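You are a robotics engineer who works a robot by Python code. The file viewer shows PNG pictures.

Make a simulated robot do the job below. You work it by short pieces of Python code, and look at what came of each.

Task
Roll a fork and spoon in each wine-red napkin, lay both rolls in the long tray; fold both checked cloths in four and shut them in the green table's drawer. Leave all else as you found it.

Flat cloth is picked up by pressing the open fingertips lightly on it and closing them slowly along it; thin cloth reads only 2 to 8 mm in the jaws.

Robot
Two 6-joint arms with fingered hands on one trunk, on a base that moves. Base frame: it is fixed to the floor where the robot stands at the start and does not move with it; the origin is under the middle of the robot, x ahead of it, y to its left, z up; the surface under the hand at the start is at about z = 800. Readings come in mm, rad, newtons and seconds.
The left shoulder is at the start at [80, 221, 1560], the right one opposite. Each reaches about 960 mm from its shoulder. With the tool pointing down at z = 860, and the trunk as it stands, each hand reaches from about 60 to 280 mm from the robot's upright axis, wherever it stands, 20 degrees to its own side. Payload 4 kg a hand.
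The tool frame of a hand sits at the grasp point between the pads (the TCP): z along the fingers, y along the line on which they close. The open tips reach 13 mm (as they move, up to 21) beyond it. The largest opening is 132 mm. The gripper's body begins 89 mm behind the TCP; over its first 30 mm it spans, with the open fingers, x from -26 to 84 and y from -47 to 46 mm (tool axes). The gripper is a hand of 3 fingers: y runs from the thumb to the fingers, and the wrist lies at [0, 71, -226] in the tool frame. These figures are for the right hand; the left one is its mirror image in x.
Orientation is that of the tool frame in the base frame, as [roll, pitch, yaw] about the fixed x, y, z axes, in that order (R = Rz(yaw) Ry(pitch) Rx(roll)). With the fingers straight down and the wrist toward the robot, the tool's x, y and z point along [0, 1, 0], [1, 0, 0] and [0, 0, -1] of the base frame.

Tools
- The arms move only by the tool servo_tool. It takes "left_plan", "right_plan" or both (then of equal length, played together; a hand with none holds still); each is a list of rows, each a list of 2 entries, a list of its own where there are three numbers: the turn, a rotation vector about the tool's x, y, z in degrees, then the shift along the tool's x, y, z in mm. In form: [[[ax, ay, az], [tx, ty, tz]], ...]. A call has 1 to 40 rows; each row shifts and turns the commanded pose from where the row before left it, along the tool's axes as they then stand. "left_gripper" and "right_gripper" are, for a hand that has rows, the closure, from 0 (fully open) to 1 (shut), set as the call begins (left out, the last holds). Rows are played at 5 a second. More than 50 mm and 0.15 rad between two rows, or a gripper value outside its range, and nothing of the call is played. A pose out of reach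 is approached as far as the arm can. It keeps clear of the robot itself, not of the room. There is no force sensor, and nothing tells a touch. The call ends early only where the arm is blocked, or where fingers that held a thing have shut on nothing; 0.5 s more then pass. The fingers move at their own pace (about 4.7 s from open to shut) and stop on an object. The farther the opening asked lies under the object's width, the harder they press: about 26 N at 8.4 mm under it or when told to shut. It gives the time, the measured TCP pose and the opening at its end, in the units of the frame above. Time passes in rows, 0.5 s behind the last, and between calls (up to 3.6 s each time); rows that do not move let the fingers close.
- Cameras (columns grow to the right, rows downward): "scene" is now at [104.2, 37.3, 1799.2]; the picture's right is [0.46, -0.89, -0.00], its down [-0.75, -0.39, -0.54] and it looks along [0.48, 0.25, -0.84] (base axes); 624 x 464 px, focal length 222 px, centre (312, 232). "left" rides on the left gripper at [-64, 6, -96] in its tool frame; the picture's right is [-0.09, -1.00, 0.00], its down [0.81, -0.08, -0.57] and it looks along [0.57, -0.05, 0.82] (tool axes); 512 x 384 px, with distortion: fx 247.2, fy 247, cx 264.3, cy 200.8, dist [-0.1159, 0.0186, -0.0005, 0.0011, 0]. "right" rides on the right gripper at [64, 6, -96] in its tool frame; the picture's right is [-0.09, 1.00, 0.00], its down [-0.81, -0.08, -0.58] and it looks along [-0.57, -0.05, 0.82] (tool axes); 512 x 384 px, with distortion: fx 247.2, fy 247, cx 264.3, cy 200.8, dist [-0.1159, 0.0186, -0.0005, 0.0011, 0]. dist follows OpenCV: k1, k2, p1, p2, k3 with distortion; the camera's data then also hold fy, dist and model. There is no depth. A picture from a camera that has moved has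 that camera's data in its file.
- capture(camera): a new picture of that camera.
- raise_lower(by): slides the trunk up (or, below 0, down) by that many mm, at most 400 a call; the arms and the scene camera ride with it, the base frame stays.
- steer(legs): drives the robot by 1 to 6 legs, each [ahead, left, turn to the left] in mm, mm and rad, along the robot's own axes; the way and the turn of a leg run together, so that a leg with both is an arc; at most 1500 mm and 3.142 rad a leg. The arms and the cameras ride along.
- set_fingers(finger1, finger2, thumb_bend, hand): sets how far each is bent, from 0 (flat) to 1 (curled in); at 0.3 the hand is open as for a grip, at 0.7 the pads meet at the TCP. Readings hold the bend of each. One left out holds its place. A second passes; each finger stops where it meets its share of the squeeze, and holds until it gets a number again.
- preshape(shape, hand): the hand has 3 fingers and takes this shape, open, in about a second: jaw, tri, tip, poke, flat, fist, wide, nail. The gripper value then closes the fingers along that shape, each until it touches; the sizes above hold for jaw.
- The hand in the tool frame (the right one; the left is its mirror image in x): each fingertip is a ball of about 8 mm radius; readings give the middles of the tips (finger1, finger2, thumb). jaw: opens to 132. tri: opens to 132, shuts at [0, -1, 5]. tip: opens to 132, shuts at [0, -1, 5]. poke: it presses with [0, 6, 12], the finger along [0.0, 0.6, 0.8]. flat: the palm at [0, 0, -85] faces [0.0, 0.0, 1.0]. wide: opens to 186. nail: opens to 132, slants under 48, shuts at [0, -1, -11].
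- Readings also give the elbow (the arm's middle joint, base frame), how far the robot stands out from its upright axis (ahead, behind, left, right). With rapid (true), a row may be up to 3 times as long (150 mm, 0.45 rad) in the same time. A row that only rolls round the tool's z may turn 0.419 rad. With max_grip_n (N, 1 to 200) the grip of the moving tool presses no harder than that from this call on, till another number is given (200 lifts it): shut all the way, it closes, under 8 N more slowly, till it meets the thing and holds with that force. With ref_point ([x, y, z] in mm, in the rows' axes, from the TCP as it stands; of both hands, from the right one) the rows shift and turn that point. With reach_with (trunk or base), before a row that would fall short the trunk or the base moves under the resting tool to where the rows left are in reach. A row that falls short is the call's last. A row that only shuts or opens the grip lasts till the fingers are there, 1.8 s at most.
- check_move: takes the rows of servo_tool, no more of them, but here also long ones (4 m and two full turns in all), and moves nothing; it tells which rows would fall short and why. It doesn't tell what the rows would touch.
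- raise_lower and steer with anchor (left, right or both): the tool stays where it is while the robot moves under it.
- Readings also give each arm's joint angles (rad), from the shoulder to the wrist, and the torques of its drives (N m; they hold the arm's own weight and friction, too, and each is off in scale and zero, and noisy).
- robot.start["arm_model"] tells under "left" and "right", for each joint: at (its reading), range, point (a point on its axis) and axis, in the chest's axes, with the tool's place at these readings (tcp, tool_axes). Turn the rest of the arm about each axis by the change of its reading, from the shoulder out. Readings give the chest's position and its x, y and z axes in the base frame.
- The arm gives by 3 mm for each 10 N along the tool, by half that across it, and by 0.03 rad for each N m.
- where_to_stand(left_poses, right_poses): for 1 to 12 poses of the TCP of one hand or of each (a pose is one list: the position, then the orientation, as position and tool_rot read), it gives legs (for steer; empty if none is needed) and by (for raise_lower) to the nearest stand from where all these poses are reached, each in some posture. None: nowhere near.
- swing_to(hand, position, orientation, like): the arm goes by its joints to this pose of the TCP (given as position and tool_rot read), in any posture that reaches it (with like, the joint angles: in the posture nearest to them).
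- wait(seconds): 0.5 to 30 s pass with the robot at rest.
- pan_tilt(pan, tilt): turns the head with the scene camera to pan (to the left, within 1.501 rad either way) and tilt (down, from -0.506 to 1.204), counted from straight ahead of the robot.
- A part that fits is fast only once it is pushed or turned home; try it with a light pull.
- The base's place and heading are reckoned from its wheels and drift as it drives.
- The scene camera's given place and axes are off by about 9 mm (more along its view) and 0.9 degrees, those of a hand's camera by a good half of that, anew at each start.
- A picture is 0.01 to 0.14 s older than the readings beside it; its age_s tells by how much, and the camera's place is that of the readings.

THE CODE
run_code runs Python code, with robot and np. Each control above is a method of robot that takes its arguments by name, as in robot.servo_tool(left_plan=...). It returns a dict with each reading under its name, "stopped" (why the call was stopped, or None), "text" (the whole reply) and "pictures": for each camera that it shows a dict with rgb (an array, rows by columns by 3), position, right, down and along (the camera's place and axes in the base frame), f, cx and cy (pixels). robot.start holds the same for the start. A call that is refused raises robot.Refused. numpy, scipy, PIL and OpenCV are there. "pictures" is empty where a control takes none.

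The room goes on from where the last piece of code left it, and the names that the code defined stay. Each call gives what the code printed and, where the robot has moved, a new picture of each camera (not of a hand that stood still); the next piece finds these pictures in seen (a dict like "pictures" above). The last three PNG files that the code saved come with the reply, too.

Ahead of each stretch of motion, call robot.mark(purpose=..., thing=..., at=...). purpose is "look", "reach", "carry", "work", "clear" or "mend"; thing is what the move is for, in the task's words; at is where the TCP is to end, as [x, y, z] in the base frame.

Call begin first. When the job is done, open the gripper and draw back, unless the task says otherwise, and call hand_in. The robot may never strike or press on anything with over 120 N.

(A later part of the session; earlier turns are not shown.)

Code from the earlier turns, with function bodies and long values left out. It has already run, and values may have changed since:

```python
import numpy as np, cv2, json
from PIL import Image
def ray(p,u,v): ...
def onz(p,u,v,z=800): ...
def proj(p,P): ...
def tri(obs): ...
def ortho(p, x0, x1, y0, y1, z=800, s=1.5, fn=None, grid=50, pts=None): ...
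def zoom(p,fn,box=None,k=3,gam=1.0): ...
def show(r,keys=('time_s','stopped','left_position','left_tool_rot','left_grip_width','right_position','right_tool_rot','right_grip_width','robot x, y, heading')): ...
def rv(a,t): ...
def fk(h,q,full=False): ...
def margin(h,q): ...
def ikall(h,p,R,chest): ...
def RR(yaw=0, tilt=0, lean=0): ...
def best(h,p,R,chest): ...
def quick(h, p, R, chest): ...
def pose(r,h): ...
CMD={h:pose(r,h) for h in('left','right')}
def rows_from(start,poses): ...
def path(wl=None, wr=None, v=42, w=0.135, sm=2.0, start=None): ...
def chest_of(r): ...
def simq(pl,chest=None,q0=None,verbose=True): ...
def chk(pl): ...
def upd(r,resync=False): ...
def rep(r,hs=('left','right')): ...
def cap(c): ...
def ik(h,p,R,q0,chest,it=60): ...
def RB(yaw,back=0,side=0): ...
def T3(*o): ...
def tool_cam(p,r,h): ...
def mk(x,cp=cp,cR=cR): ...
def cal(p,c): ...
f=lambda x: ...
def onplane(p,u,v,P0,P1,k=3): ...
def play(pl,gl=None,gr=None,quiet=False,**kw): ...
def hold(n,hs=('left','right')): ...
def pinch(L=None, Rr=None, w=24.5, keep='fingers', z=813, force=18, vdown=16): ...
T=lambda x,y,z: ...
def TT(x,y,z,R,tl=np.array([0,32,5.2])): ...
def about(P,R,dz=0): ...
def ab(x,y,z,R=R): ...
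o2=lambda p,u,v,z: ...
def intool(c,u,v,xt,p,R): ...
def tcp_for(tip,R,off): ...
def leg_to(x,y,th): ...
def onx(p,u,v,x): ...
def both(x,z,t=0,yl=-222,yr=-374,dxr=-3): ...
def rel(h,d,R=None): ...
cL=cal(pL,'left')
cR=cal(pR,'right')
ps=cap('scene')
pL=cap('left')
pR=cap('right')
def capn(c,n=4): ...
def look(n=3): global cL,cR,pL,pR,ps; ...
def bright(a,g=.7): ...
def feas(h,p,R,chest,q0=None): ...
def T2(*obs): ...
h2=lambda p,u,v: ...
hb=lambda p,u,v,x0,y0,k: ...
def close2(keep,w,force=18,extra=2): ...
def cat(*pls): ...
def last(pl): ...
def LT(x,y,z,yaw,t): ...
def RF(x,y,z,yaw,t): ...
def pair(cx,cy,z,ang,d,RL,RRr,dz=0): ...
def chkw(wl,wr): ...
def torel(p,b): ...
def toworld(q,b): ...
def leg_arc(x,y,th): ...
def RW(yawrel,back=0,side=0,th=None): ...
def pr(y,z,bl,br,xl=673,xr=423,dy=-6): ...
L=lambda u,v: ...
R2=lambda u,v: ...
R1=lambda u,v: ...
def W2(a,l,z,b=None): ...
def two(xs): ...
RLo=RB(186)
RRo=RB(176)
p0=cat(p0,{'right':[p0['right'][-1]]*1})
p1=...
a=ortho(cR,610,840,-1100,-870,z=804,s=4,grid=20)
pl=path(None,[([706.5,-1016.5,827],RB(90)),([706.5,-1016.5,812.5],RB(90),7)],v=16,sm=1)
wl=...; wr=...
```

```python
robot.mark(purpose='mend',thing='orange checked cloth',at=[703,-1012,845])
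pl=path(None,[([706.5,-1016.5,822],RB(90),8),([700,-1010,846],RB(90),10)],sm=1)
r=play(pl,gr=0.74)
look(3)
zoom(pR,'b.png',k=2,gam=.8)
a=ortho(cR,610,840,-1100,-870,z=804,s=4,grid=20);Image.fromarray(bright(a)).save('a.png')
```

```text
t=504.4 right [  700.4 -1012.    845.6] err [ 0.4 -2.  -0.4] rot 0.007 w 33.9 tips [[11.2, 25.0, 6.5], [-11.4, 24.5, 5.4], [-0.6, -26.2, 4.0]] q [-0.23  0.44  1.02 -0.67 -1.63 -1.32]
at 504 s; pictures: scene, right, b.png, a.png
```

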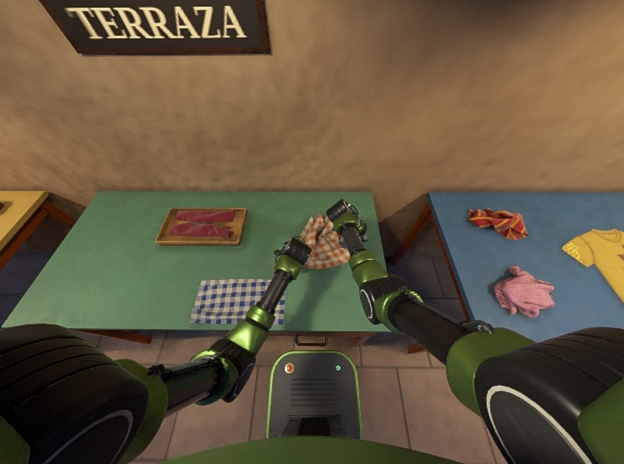

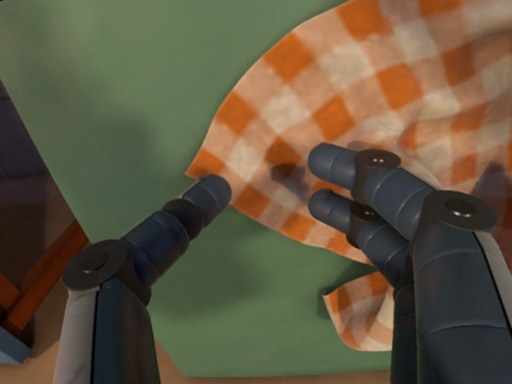

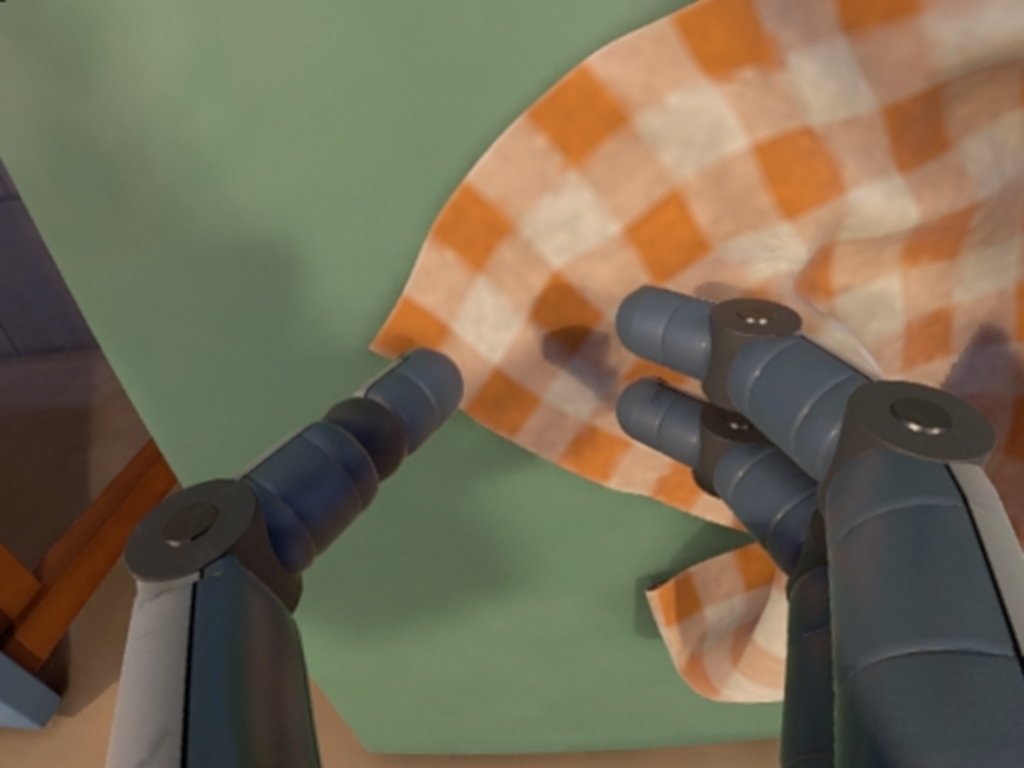

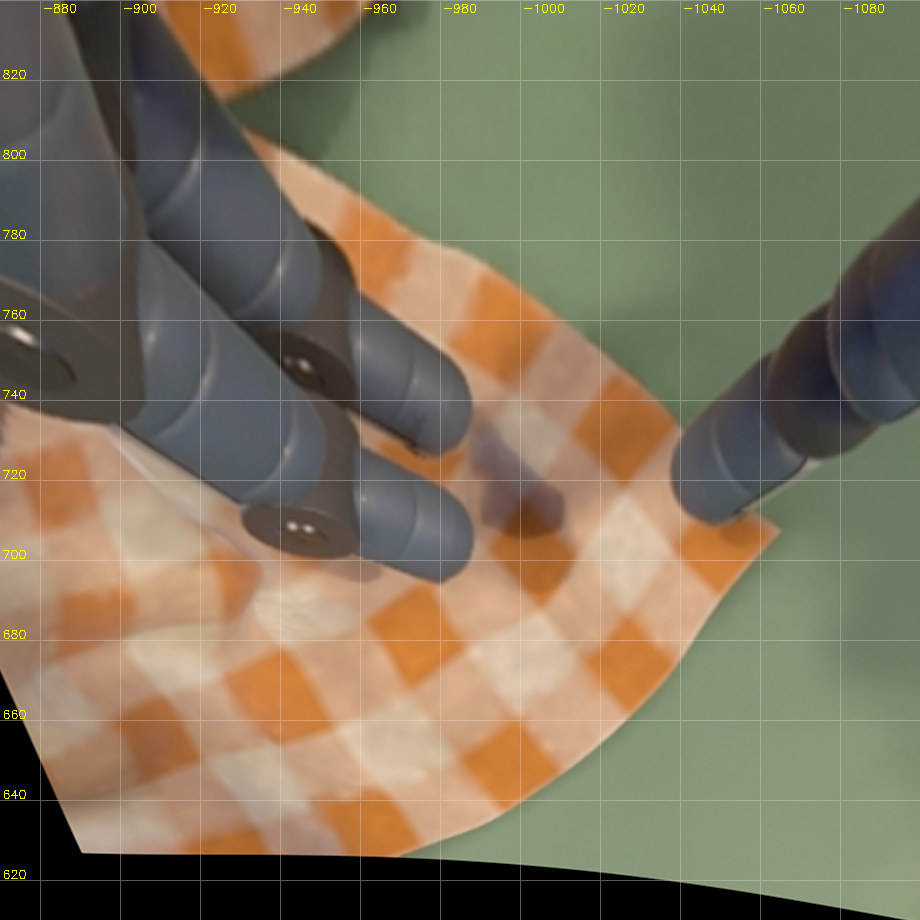

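```python
for yw in (95,135,172):
  for bk in (5,15,25):
    wl=[CMD['left'],([640,-790,900],RB(186)),([745,-799,1050],RB(186,bk)),([800,-799,1165],RB(186,bk)),([675,-799,1100],RB(186,bk)),([400,-799,830],RB(186,10))]
    wr=[([707,-1026,813],RB(yw)),([700,-1030,880],RB(yw)),([760,-1075,1050],RB(yw,bk)),([795,-1091,1165],RB(yw,bk)),([670,-1091,1100],RB(yw,bk)),([395,-1091,830],RB(yw,10))]
    print(yw,bk,chkw(wl,wr))
```

```text
95 5 OK
95 15 OK
95 25 OK
135 5 OK
135 15 OK
135 25 OK
172 5 right hand would fall short: row 4, 5, 6 (row 4: joint 6 at its end (1 is at the shoulder); short by 81.0 mm and 0.017 rad; the last pose is in reach 
172 15 right hand would fall short: row 4, 5, 6 (row 4: joint 6 at its end (1 is at the shoulder); short by 41.0 mm and 0.017 rad; the last pose is in reach 
172 25 right hand would fall short: row 5, 6 (row 5: joint 6 at its end (1 is at the shoulder); short by 82.0 mm and 0.017 rad; the last pose is in reach wit
at 504 s; pictures: scene
```

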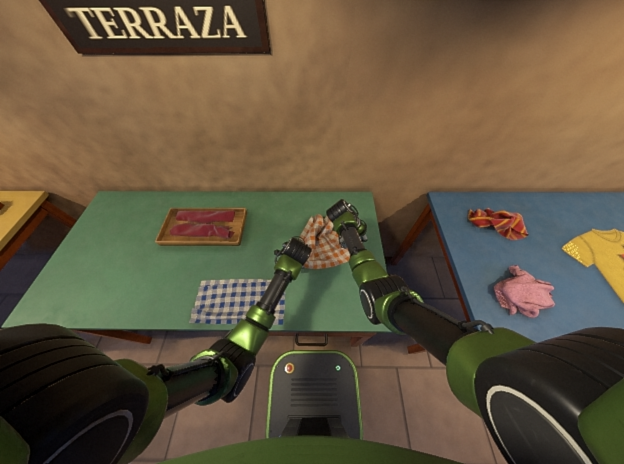

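```python
robot.mark(purpose='mend',thing='orange checked cloth',at=[707,-1032,813])
pl=path(None,[([705,-1014,827],RB(92)),([705,-1014,812.3],RB(92),7)],v=16,sm=1)
r=play(pl)
r=close2({'right':'thumb'},34)
look(2)
zoom(pR,'b.png',k=2,gam=.8)
```

```text
t=505.7 right [  705.3 -1016.4   815. ] err [ 0.3 -2.4  2.7] rot 0.005 w 34.8 tips [[12.4, 24.3, 5.5], [-11.4, 24.5, 5.4], [-0.6, -26.2, 4.0]] q [-0.22  0.49  0.84 -0.68 -1.51 -1.27]
t=507.8 right [  707.1 -1033.9   815.2] err [ 1.47 -1.91  2.9 ] rot 0.004 w 0.0 tips [[11.3, 4.8, 6.5], [-12.6, 4.9, 6.2], [0.6, -7.4, 3.4]] q [-0.19  0.48  0.87 -0.69 -1.5  -1.3 ]
at 508 s; pictures: scene, right, b.png
```

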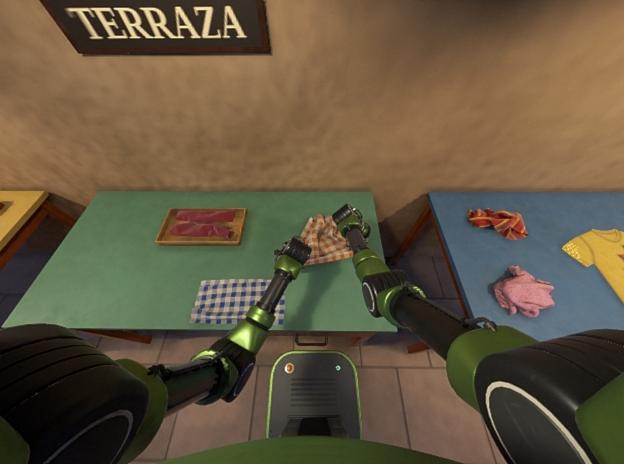

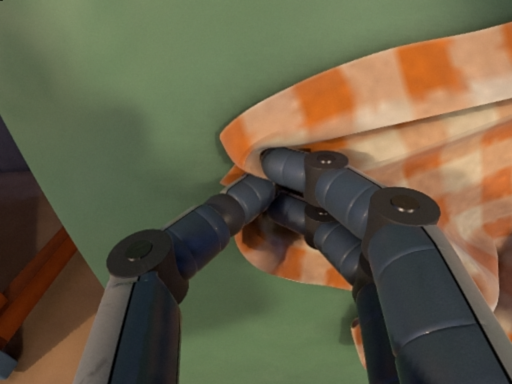

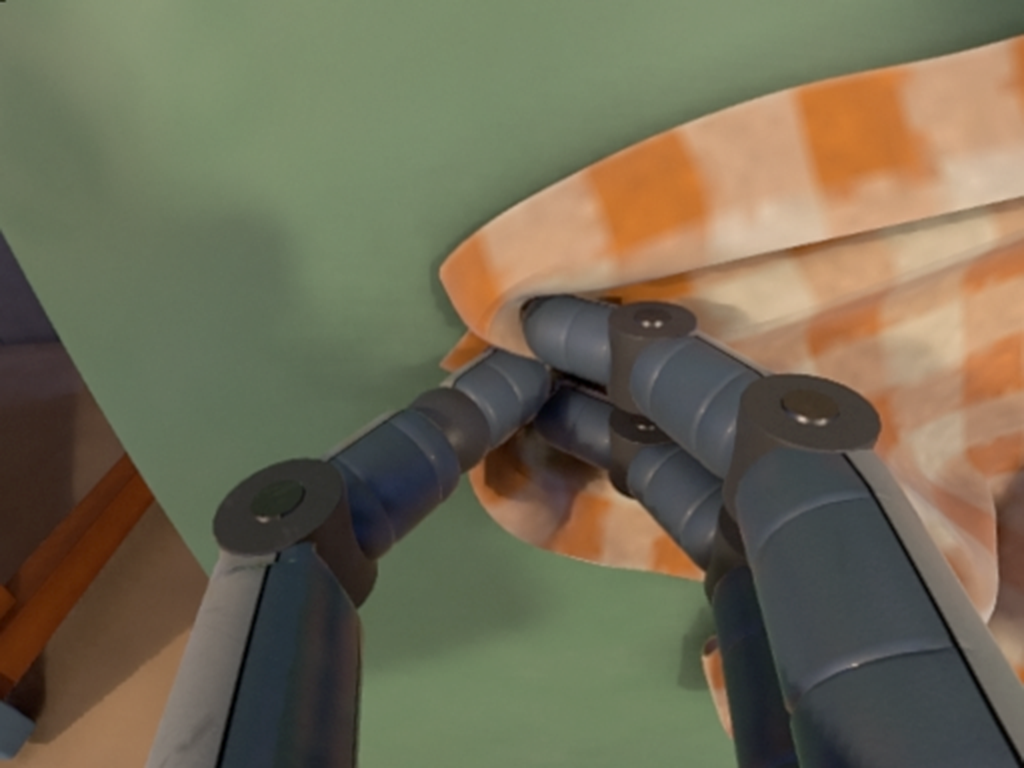

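```python
robot.mark(purpose='work',thing='orange checked cloth',at=[792,-1076,1160])
wl=[([650,-788,895],RB(186)),([745,-803,1040],RB(184,12)),([798,-810,1160],RB(182,22))]
wr=[([722,-1042,880],RB(90)),([765,-1068,1040],RB(84,12)),([792,-1076,1160],RB(82,22))]
pl=path(wl,wr,v=32,sm=2.5)
print([round(np.linalg.norm(a[0]-b[0])) for a,b in zip(pl['left'],pl['right'])])
if chk(pl):
    r=play(pl)
    look(2)
    zoom(pL,'a.png',k=2,gam=.8);zoom(pR,'b.png',k=2,gam=.8);zoom(ps,'c.png',box=(240,120,440,300),k=5)
```

```text
[268, 267, 265, 264, 264, 264, 264, 264, 265, 265, 266, 266, 266, 266, 266]
check: every row is in reach
t=512.6 left [ 798.2 -812.8 1160. ] err [ 0.2 -2.8  0. ] rot 0.004 w 0.0 tips [[-11.8, 7.1, 5.1], [11.8, 7.0, 6.7], [-0.2, -4.6, 3.9]] q [-0.4   0.49  1.76 -0.4  -1.23 -2.78]
t=512.6 right [  791.9 -1078.8  1159.2] err [-0.1 -2.8 -0.8] rot 0.005 w 0.0 tips [[11.3, 4.8, 6.5], [-12.6, 4.9, 6.2], [0.5, -5.9, 4.0]] q [-0.1   0.61  1.65 -0.78 -1.95 -1.6 ]
at 513 s; pictures: scene, right, left, a.png, b.png, c.png
```

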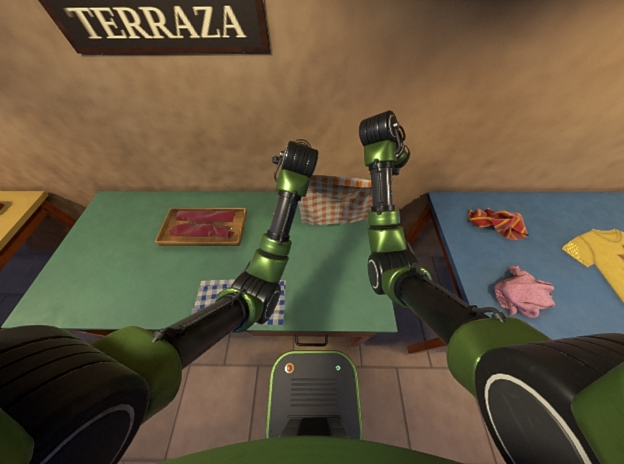

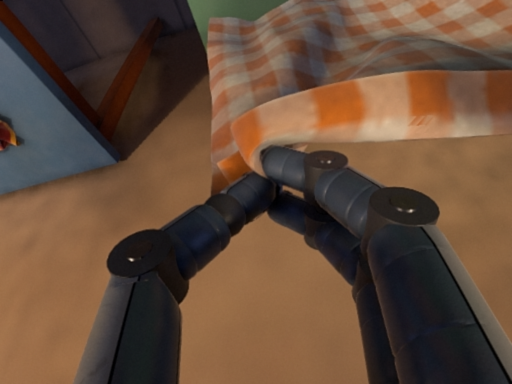

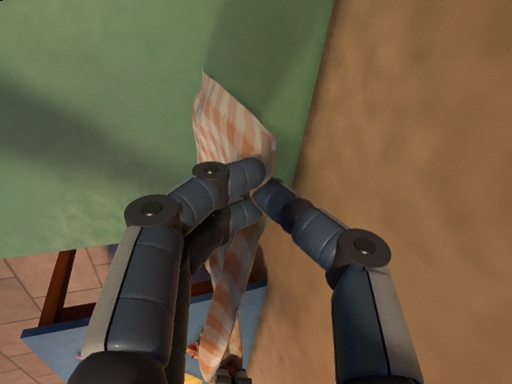

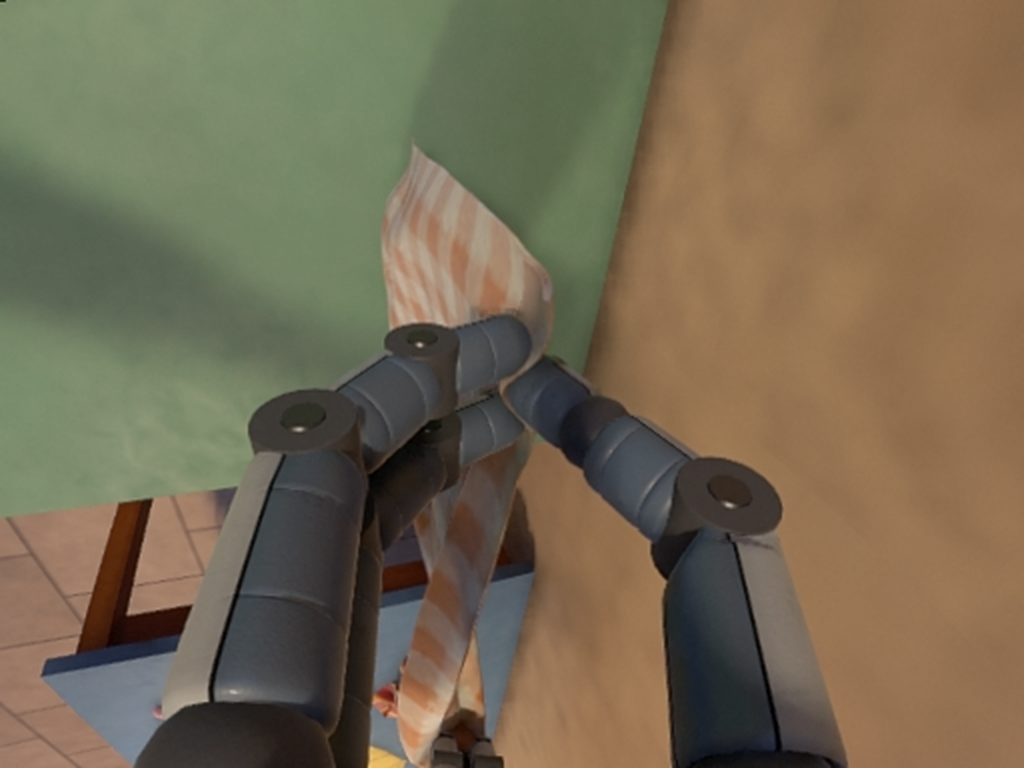

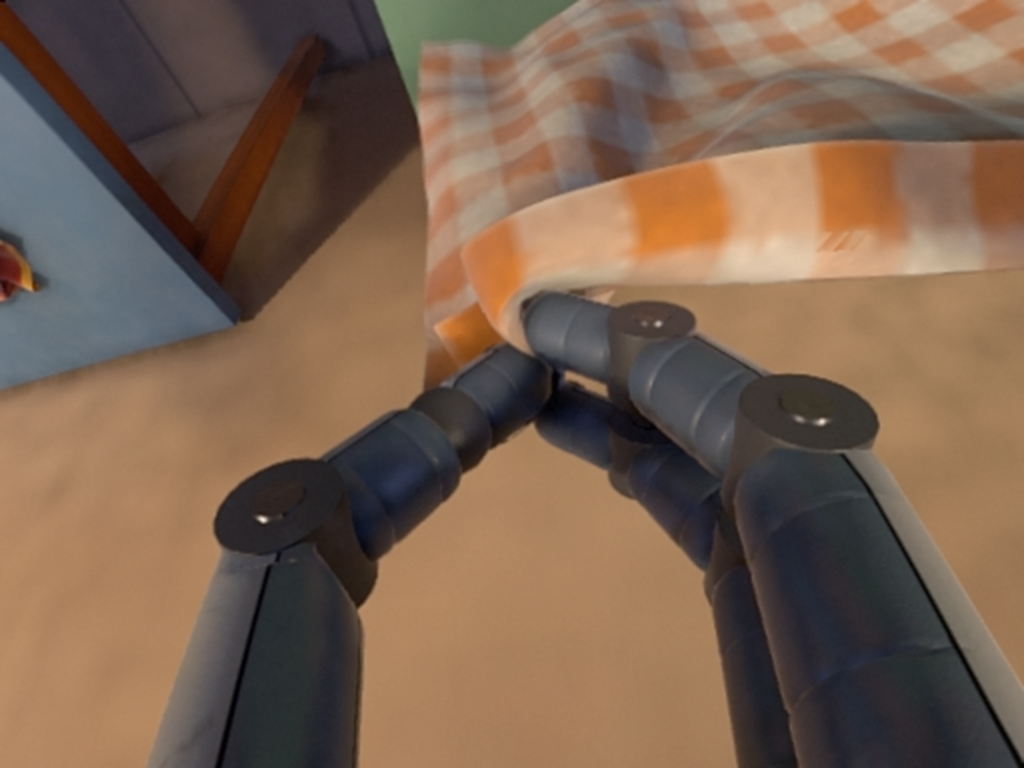

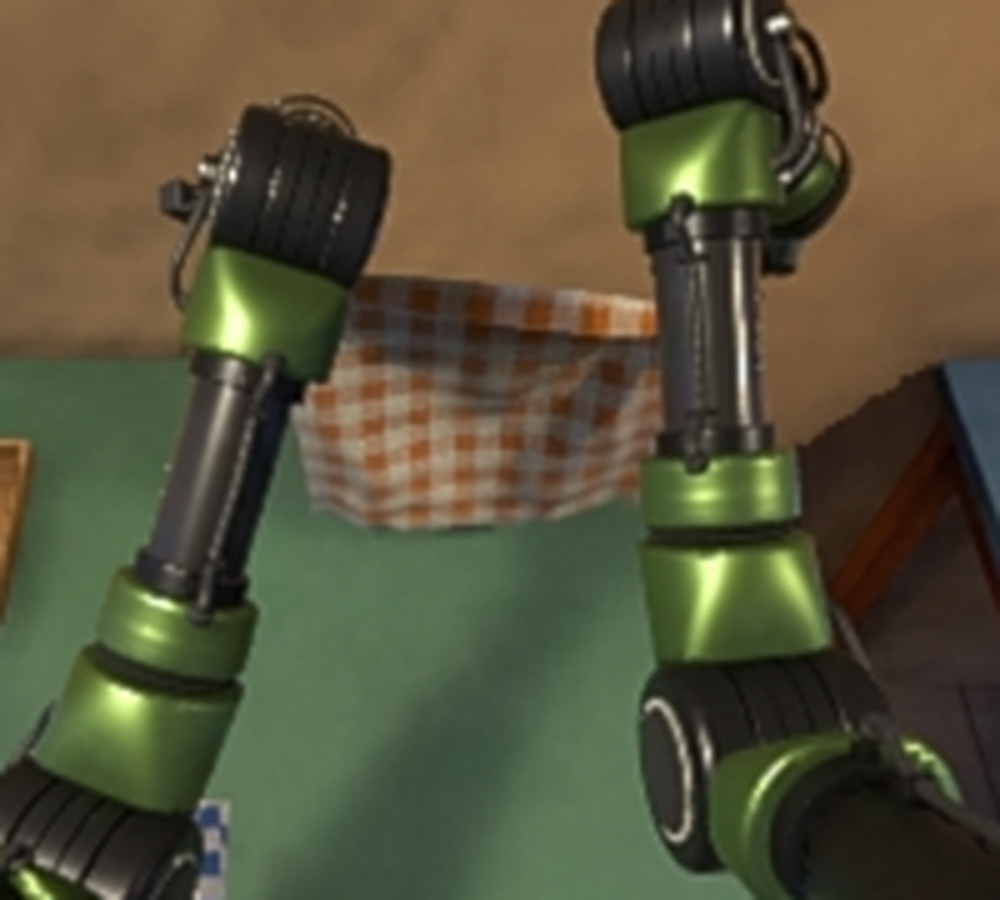

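```python
def onx(p,u,v,x):
    o,d=ray(p,u,v);return o+d*(x-o[0])/d[0]
print([onx(ps,u,v,790).round() for u,v in((303,221),(318,226),(345,224.5),(366,219))])
robot.mark(purpose='work',thing='orange checked cloth',at=[402,-1076,826])
wl=[([680,-810,1106],RB(183,20),26),([420,-810,842],RB(184,12),34),([408,-810,826],RB(184,10),16)]
wr=[([674,-1076,1106],RB(82,20),26),([414,-1076,842],RB(82,12),34),([402,-1076,826],RB(82,10),16)]
pl=path(wl,wr,sm=1.5)
if chk(pl):
    r=play(pl)
    look(3)
    zoom(pL,'a.png',k=2,gam=.8);zoom(pR,'b.png',k=2,gam=.8);ortho(ps,330,800,-1200,-700,z=803,s=1.9,fn='c.png')
```

```text
[array([ 790., -803.,  899.]), array([ 790., -871.,  859.]), array([ 790., -994.,  871.]), array([  790., -1081.,   915.])]
check: every row is in reach
t=517.5 left [ 406.9 -811.7  826.3] err [-1.1 -1.7  0.3] rot 0.002 w 0.0 tips [[-11.8, 7.1, 5.1], [11.8, 7.0, 6.7], [-0.2, -4.6, 3.9]] q [-1.03 -0.4   1.86 -0.85 -1.13 -1.79]
t=517.5 right [  401.2 -1078.1   825.9] err [-0.8 -2.1 -0.1] rot 0.006 w 0.0 tips [[11.3, 4.8, 6.5], [-12.6, 4.9, 6.2], [0.5, -5.9, 4.0]] q [-0.28 -0.48  1.95 -0.67 -1.63 -1.07]
at 518 s; pictures: scene, right, left, a.png, b.png, c.png
```

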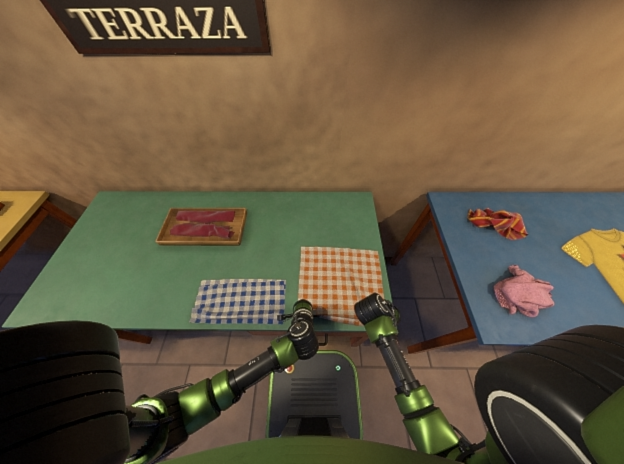

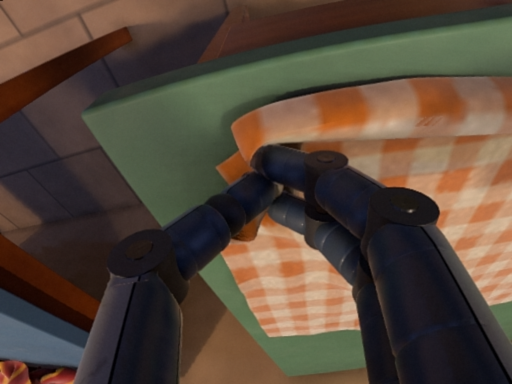

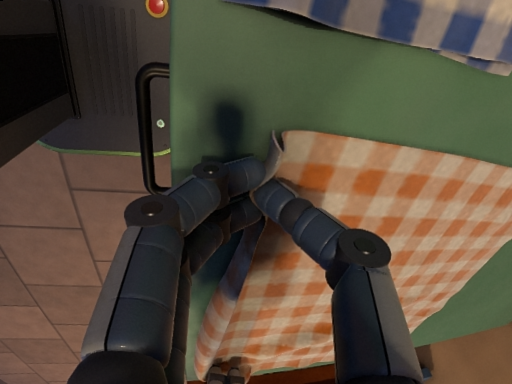

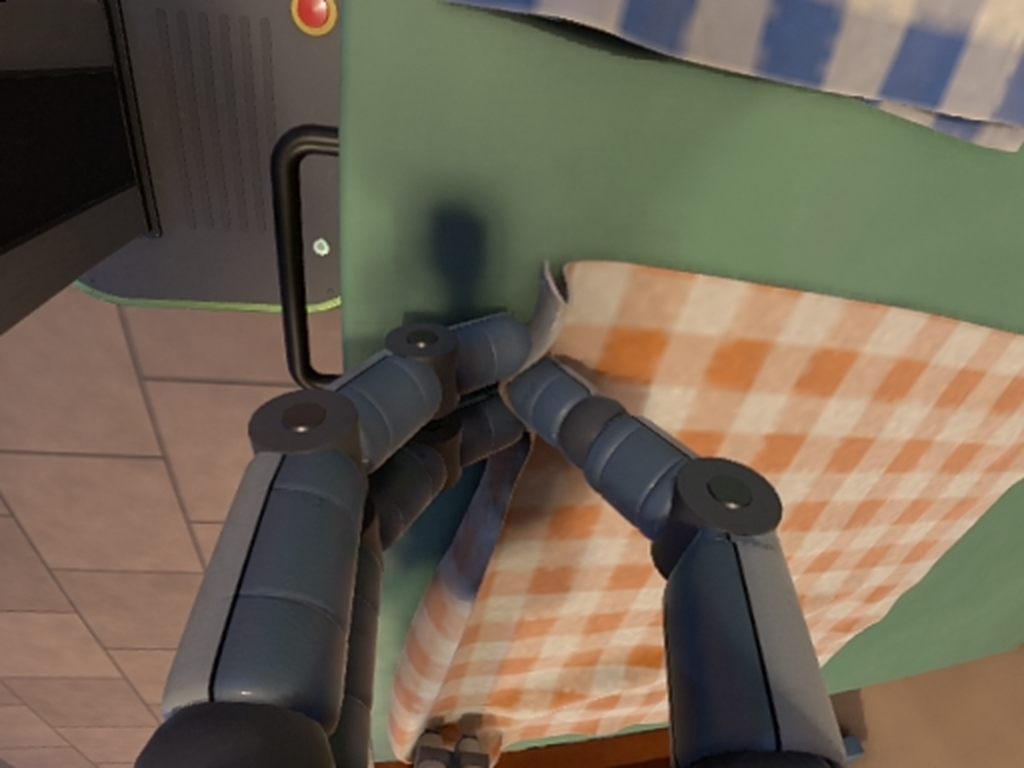

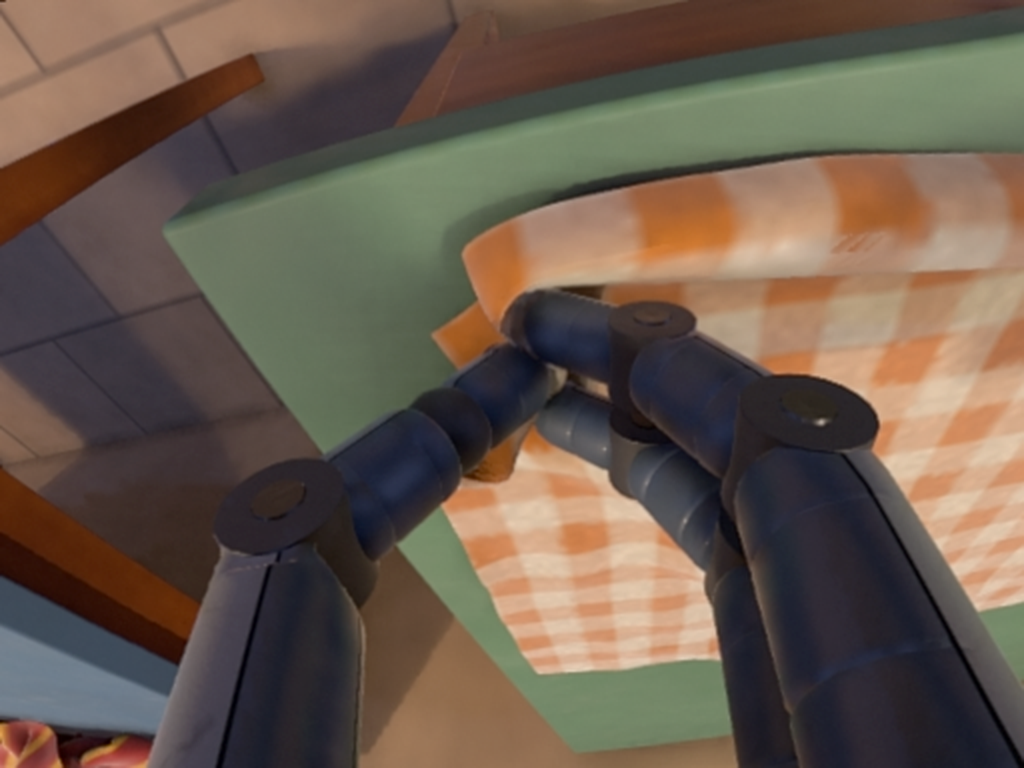

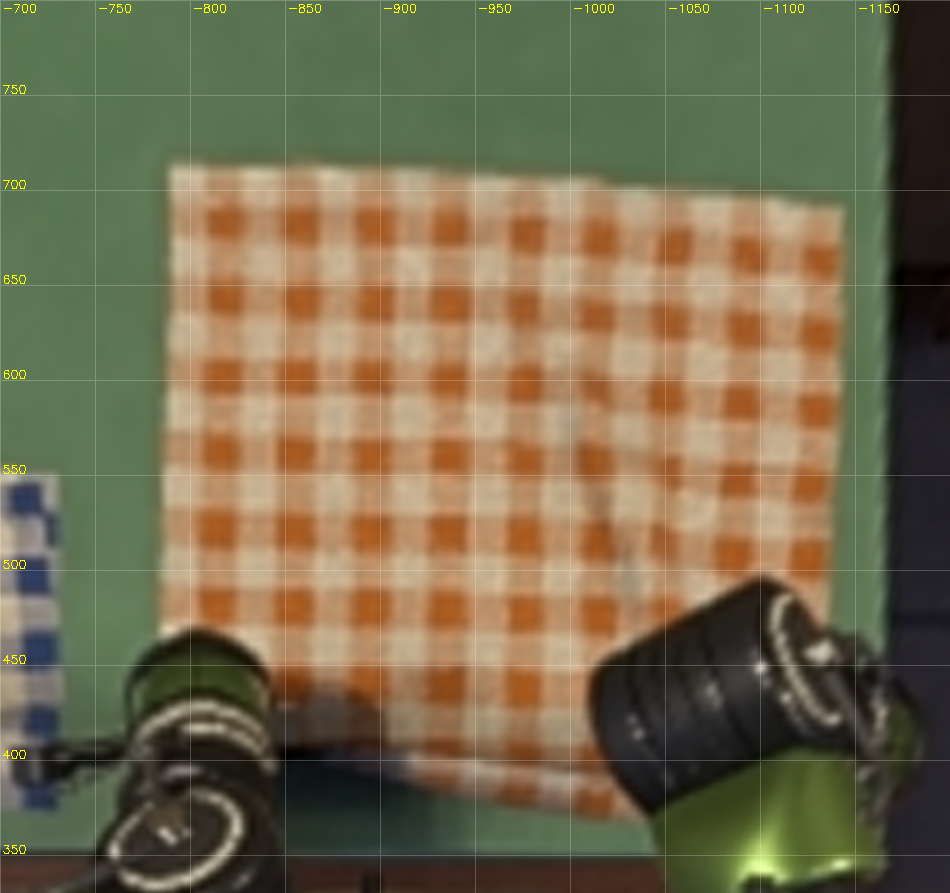

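```python
robot.mark(purpose='clear',thing='orange checked cloth',at=[402,-1076,862])
r=play(hold(4),gl=0.74,gr=0.74,quiet=True)
robot.mark(purpose='reach',thing='orange checked cloth',at=[517,-1107,875])
wl=[([408,-810,858],RB(184,8),14),([490,-775,885],RB(182,3)),([566,-742,872],RB(181,0))]
wr=[([402,-1076,858],RB(84,8),14),([480,-1052,885],RB(130,3)),([552,-1034,872],RB(176,0))]
pl=path(wl,wr,v=40,w=0.145,sm=1.5);print(len(pl['left']))
if chk(pl):
    r=play(pl)
    r=upd(robot.steer(legs=[[-35,-73,0]]),True);show(r)
    look(3)
    a=ortho(cL,400,680,-960,-740,z=803,s=3.4,grid=20);Image.fromarray(bright(a,.8)).save('a.png')
    a=ortho(cR,400,680,-1180,-960,z=803,s=3.4,grid=20);Image.fromarray(bright(a,.8)).save('b.png')
    ortho(ps,330,800,-1200,-700,z=803,s=1.9,fn='c.png')
```

```text
15
check: every row is in reach
t=523.1 left [ 566.2 -743.8  871.7] err [ 0.2 -1.8 -0.3] rot 0.002 w 34.1 tips [[-11.7, 25.7, 5.4], [10.8, 26.2, 5.0], [-0.3, -25.8, 4.1]] q [-0.37 -0.12  1.81 -0.28 -1.04 -2.69]
t=523.1 right [  552.9 -1035.7   871.7] err [ 0.9 -1.7 -0.3] rot 0.005 w 33.9 tips [[12.7, 25.2, 5.7], [-11.7, 25.2, 5.6], [-0.4, -25.9, 3.4]] q [-0.11 -0.22  1.9  -0.14 -1.   -2.92]
{'time_s': 525.1, 'stopped': None, 'left_position': [532.3, -814.4, 871.1], 'left_tool_rot': [3.142, 0.0, -1.552], 'left_grip_width': 34.1, 'right_position': [519.3, -1106.3, 871.5], 'right_tool_rot': [3.14, 0.002, -1.641], 'right_grip_width': 33.9, 'robot x, y, heading': [66.8, -917.1, 0.001]}
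at 525 s; pictures: scene, right, left, a.png, b.png, c.png
```

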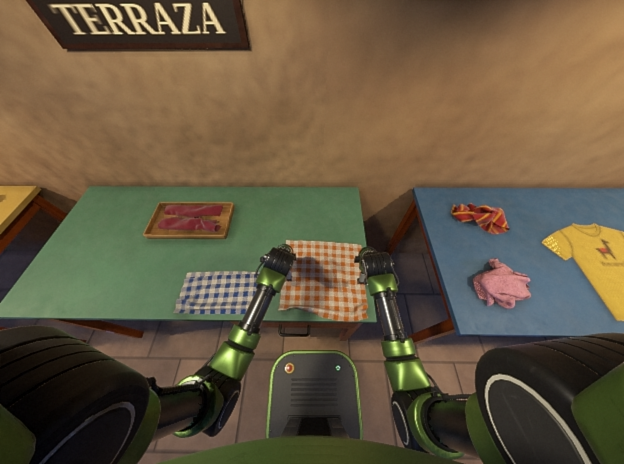

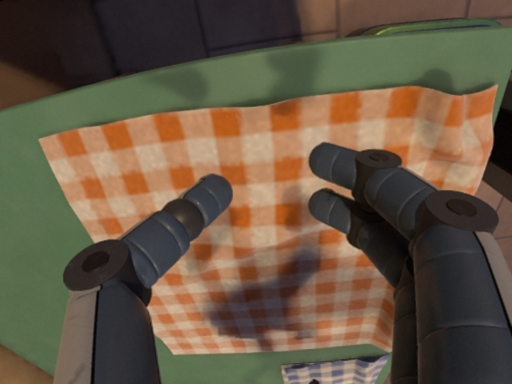

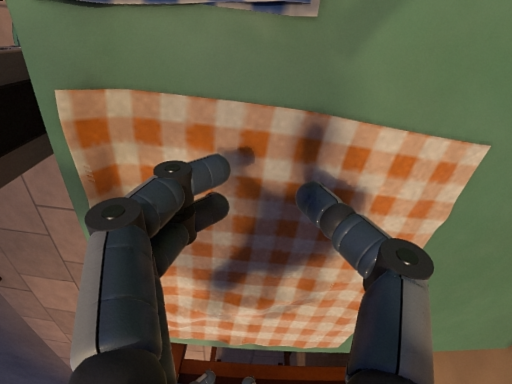

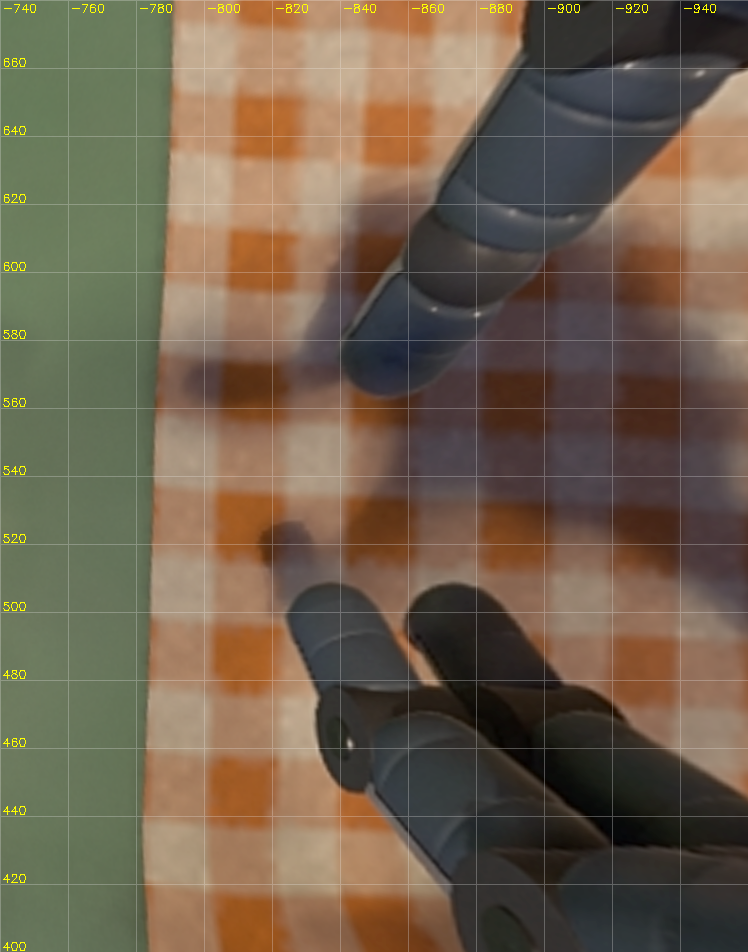

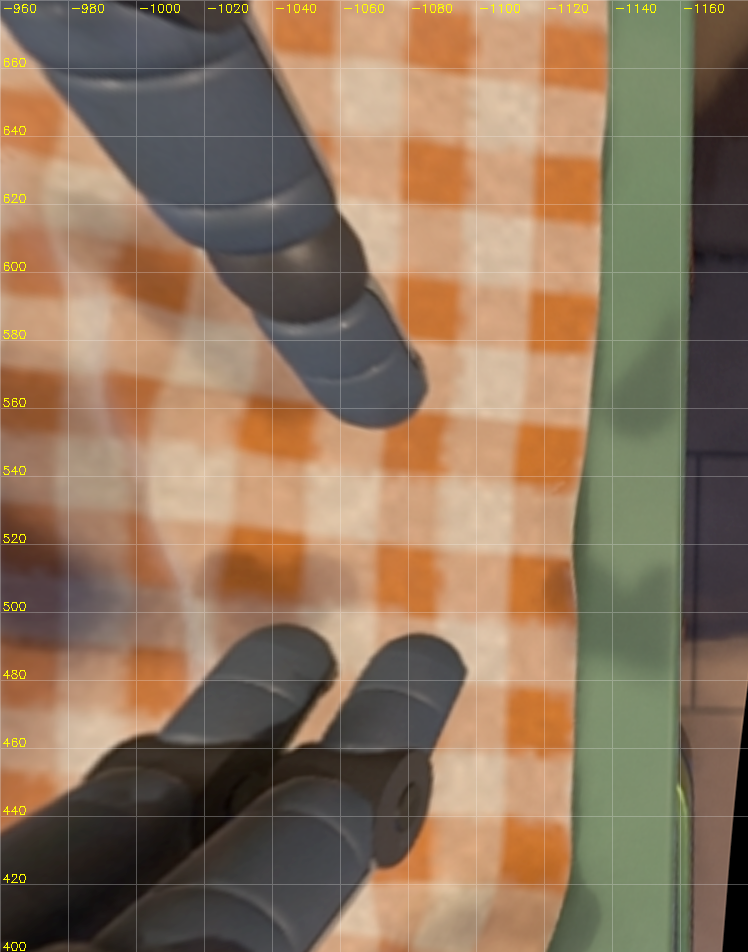

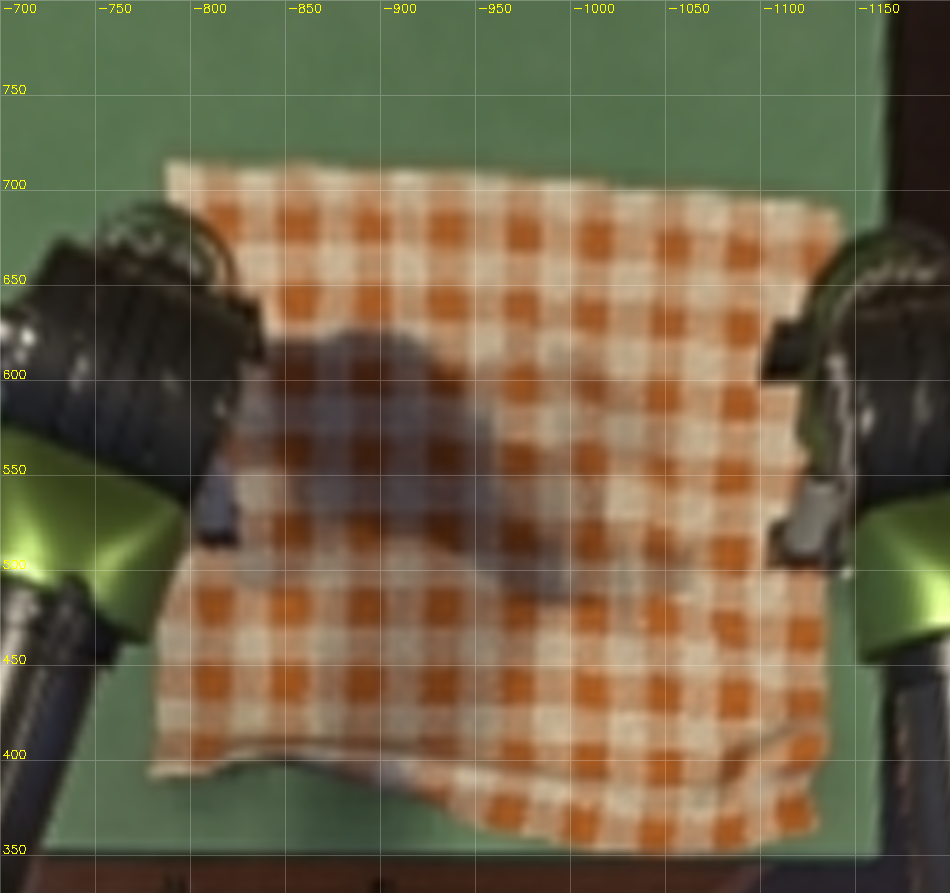

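```python
robot.mark(purpose='reach',thing='orange checked cloth',at=[517,-1099,813])
Ra,Rb=RB(177),RB(176)
pl=path([([534.5,-811,827],Ra),([534.5,-811,812.3],Ra,7)],[([517,-1099,827],Rb),([517,-1099,812.3],Rb,7)],v=22,sm=1)
if chk(pl):
    r=play(pl)
    r=close2({'left':'none','right':'none'},34)
    look(2)
    zoom(pL,'a.png',k=2,gam=.8);zoom(pR,'b.png',k=2,gam=.8)
```

```text
check: every row is in reach
t=526.6 left [ 533.5 -811.8  815. ] err [-1.  -0.8  2.7] rot 0.004 w 34.1 tips [[-11.7, 25.7, 5.4], [12.4, 25.2, 4.9], [-0.3, -25.8, 4.1]] q [-0.35 -0.11  1.63 -0.25 -0.86 -2.76]
t=526.6 right [  516.2 -1099.9   815.5] err [-0.8 -0.9  3.2] rot 0.004 w 34.3 tips [[12.2, 25.5, 4.8], [-11.7, 25.2, 5.6], [-0.4, -25.9, 3.4]] q [-0.13 -0.21  1.72 -0.18 -0.84 -2.86]
t=530.4 left [ 534.5 -812.   815. ] err [ 0.  -1.   2.7] rot 0.006 w 0.0 tips [[-11.4, 4.6, 4.9], [12.4, 4.1, 5.0], [-0.1, -8.5, 4.4]] q [-0.35 -0.11  1.63 -0.24 -0.85 -2.76]
t=530.4 right [  516.7 -1099.5   815.1] err [-0.3 -0.5  2.8] rot 0.005 w 0.0 tips [[12.9, 4.2, 4.9], [-11.8, 2.9, 5.2], [0.8, -7.7, 3.5]] q [-0.13 -0.2   1.72 -0.18 -0.83 -2.86]
at 530 s; pictures: scene, right, left, a.png, b.png
```

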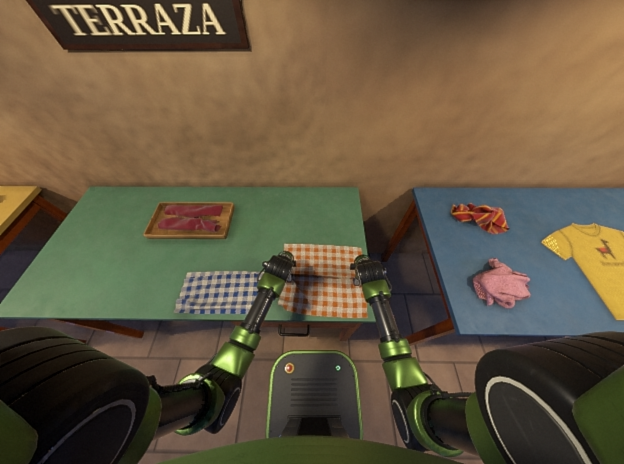

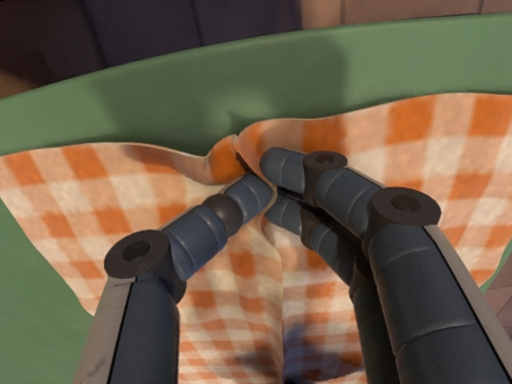

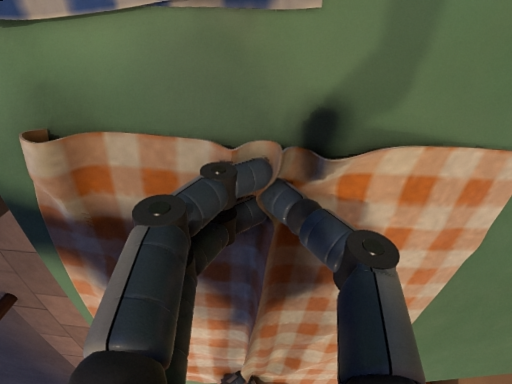

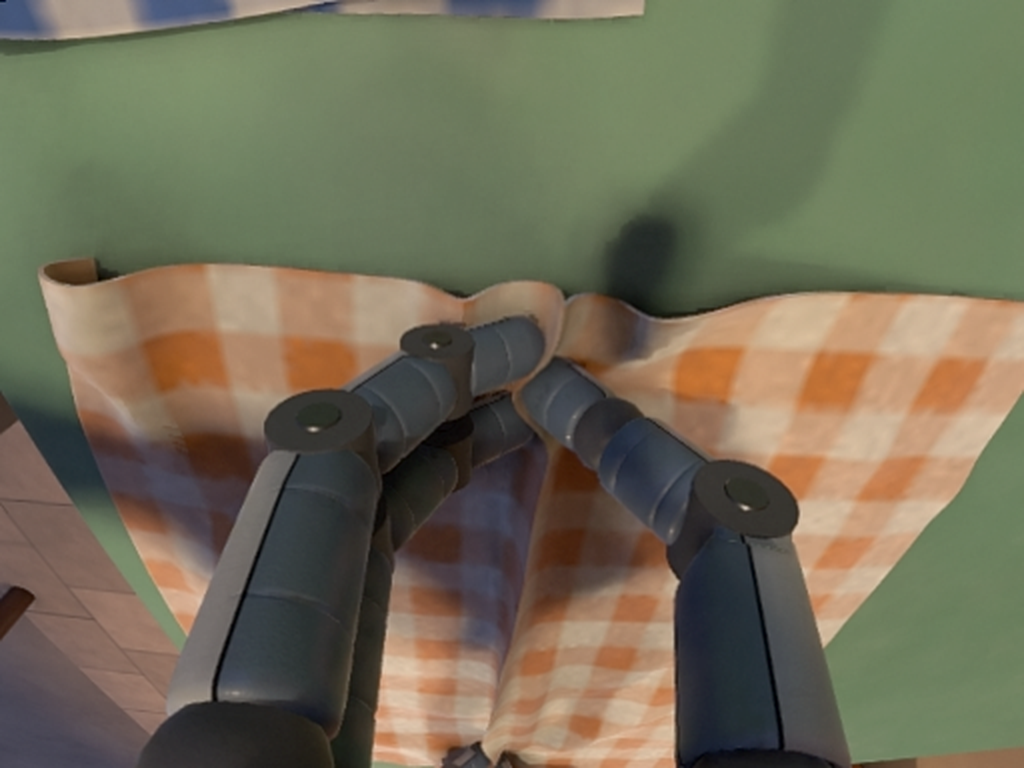

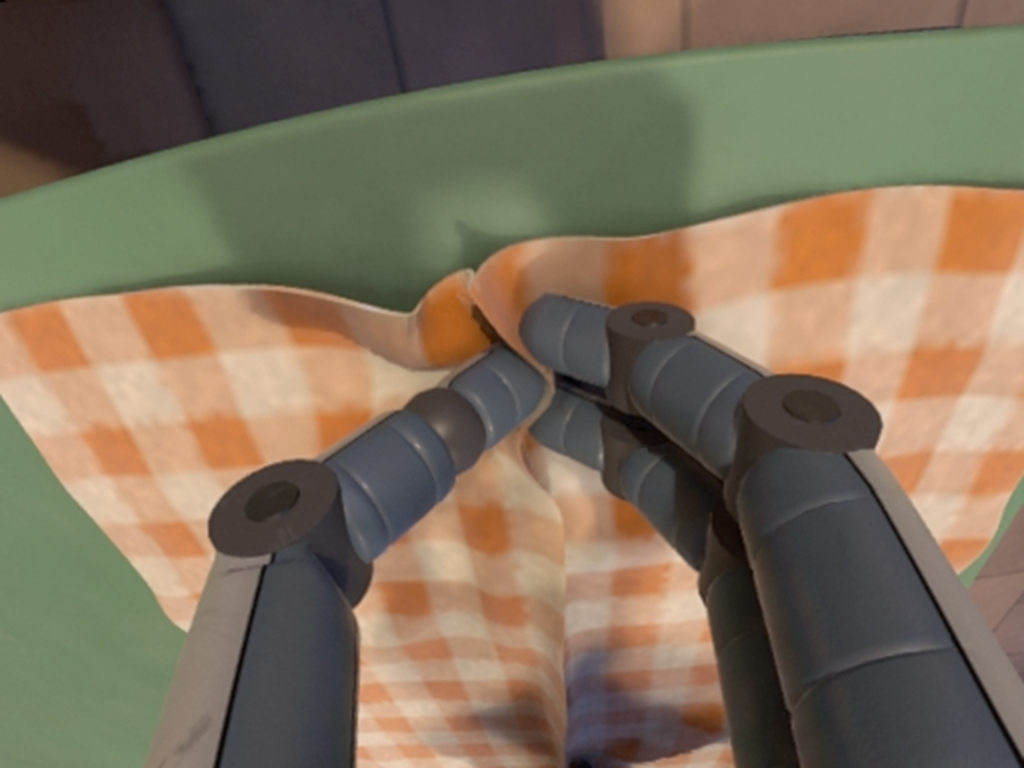

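```python
robot.mark(purpose='work',thing='orange checked cloth',at=[672,-1076,1008])
wl=[([537,-809,900],RB(178,3),26),([575,-800,1000],RB(180,8),32),([678,-788,1010],RB(181,10),32)]
wr=[([521,-1097,900],RB(176,3),26),([563,-1088,1000],RB(176,8),32),([672,-1076,1010],RB(176,10),32)]
pl=path(wl,wr,sm=2.5)
if chk(pl):
    r=play(pl)
    look(2)
    zoom(pL,'a.png',k=2,gam=.8);zoom(pR,'b.png',k=2,gam=.8);zoom(ps,'c.png',box=(240,170,420,320),k=5)
```

```text
check: every row is in reach
t=534.0 left [ 677.6 -789.1 1010.5] err [-0.4 -1.1  0.5] rot 0.006 w 0.0 tips [[-11.4, 4.6, 4.9], [12.4, 4.1, 5.0], [0.3, -6.3, 4.1]] q [-0.23  0.18  1.83 -0.21 -1.16 -2.9 ]
t=534.0 right [  671.4 -1077.4  1010.4] err [-0.6 -1.4  0.4] rot 0.003 w 0.0 tips [[12.9, 4.2, 4.9], [-11.8, 2.9, 5.2], [0.1, -7.5, 4.1]] q [-0.15  0.15  1.87 -0.18 -1.16 -2.92]
at 534 s; pictures: scene, right, left, a.png, b.png, c.png
```

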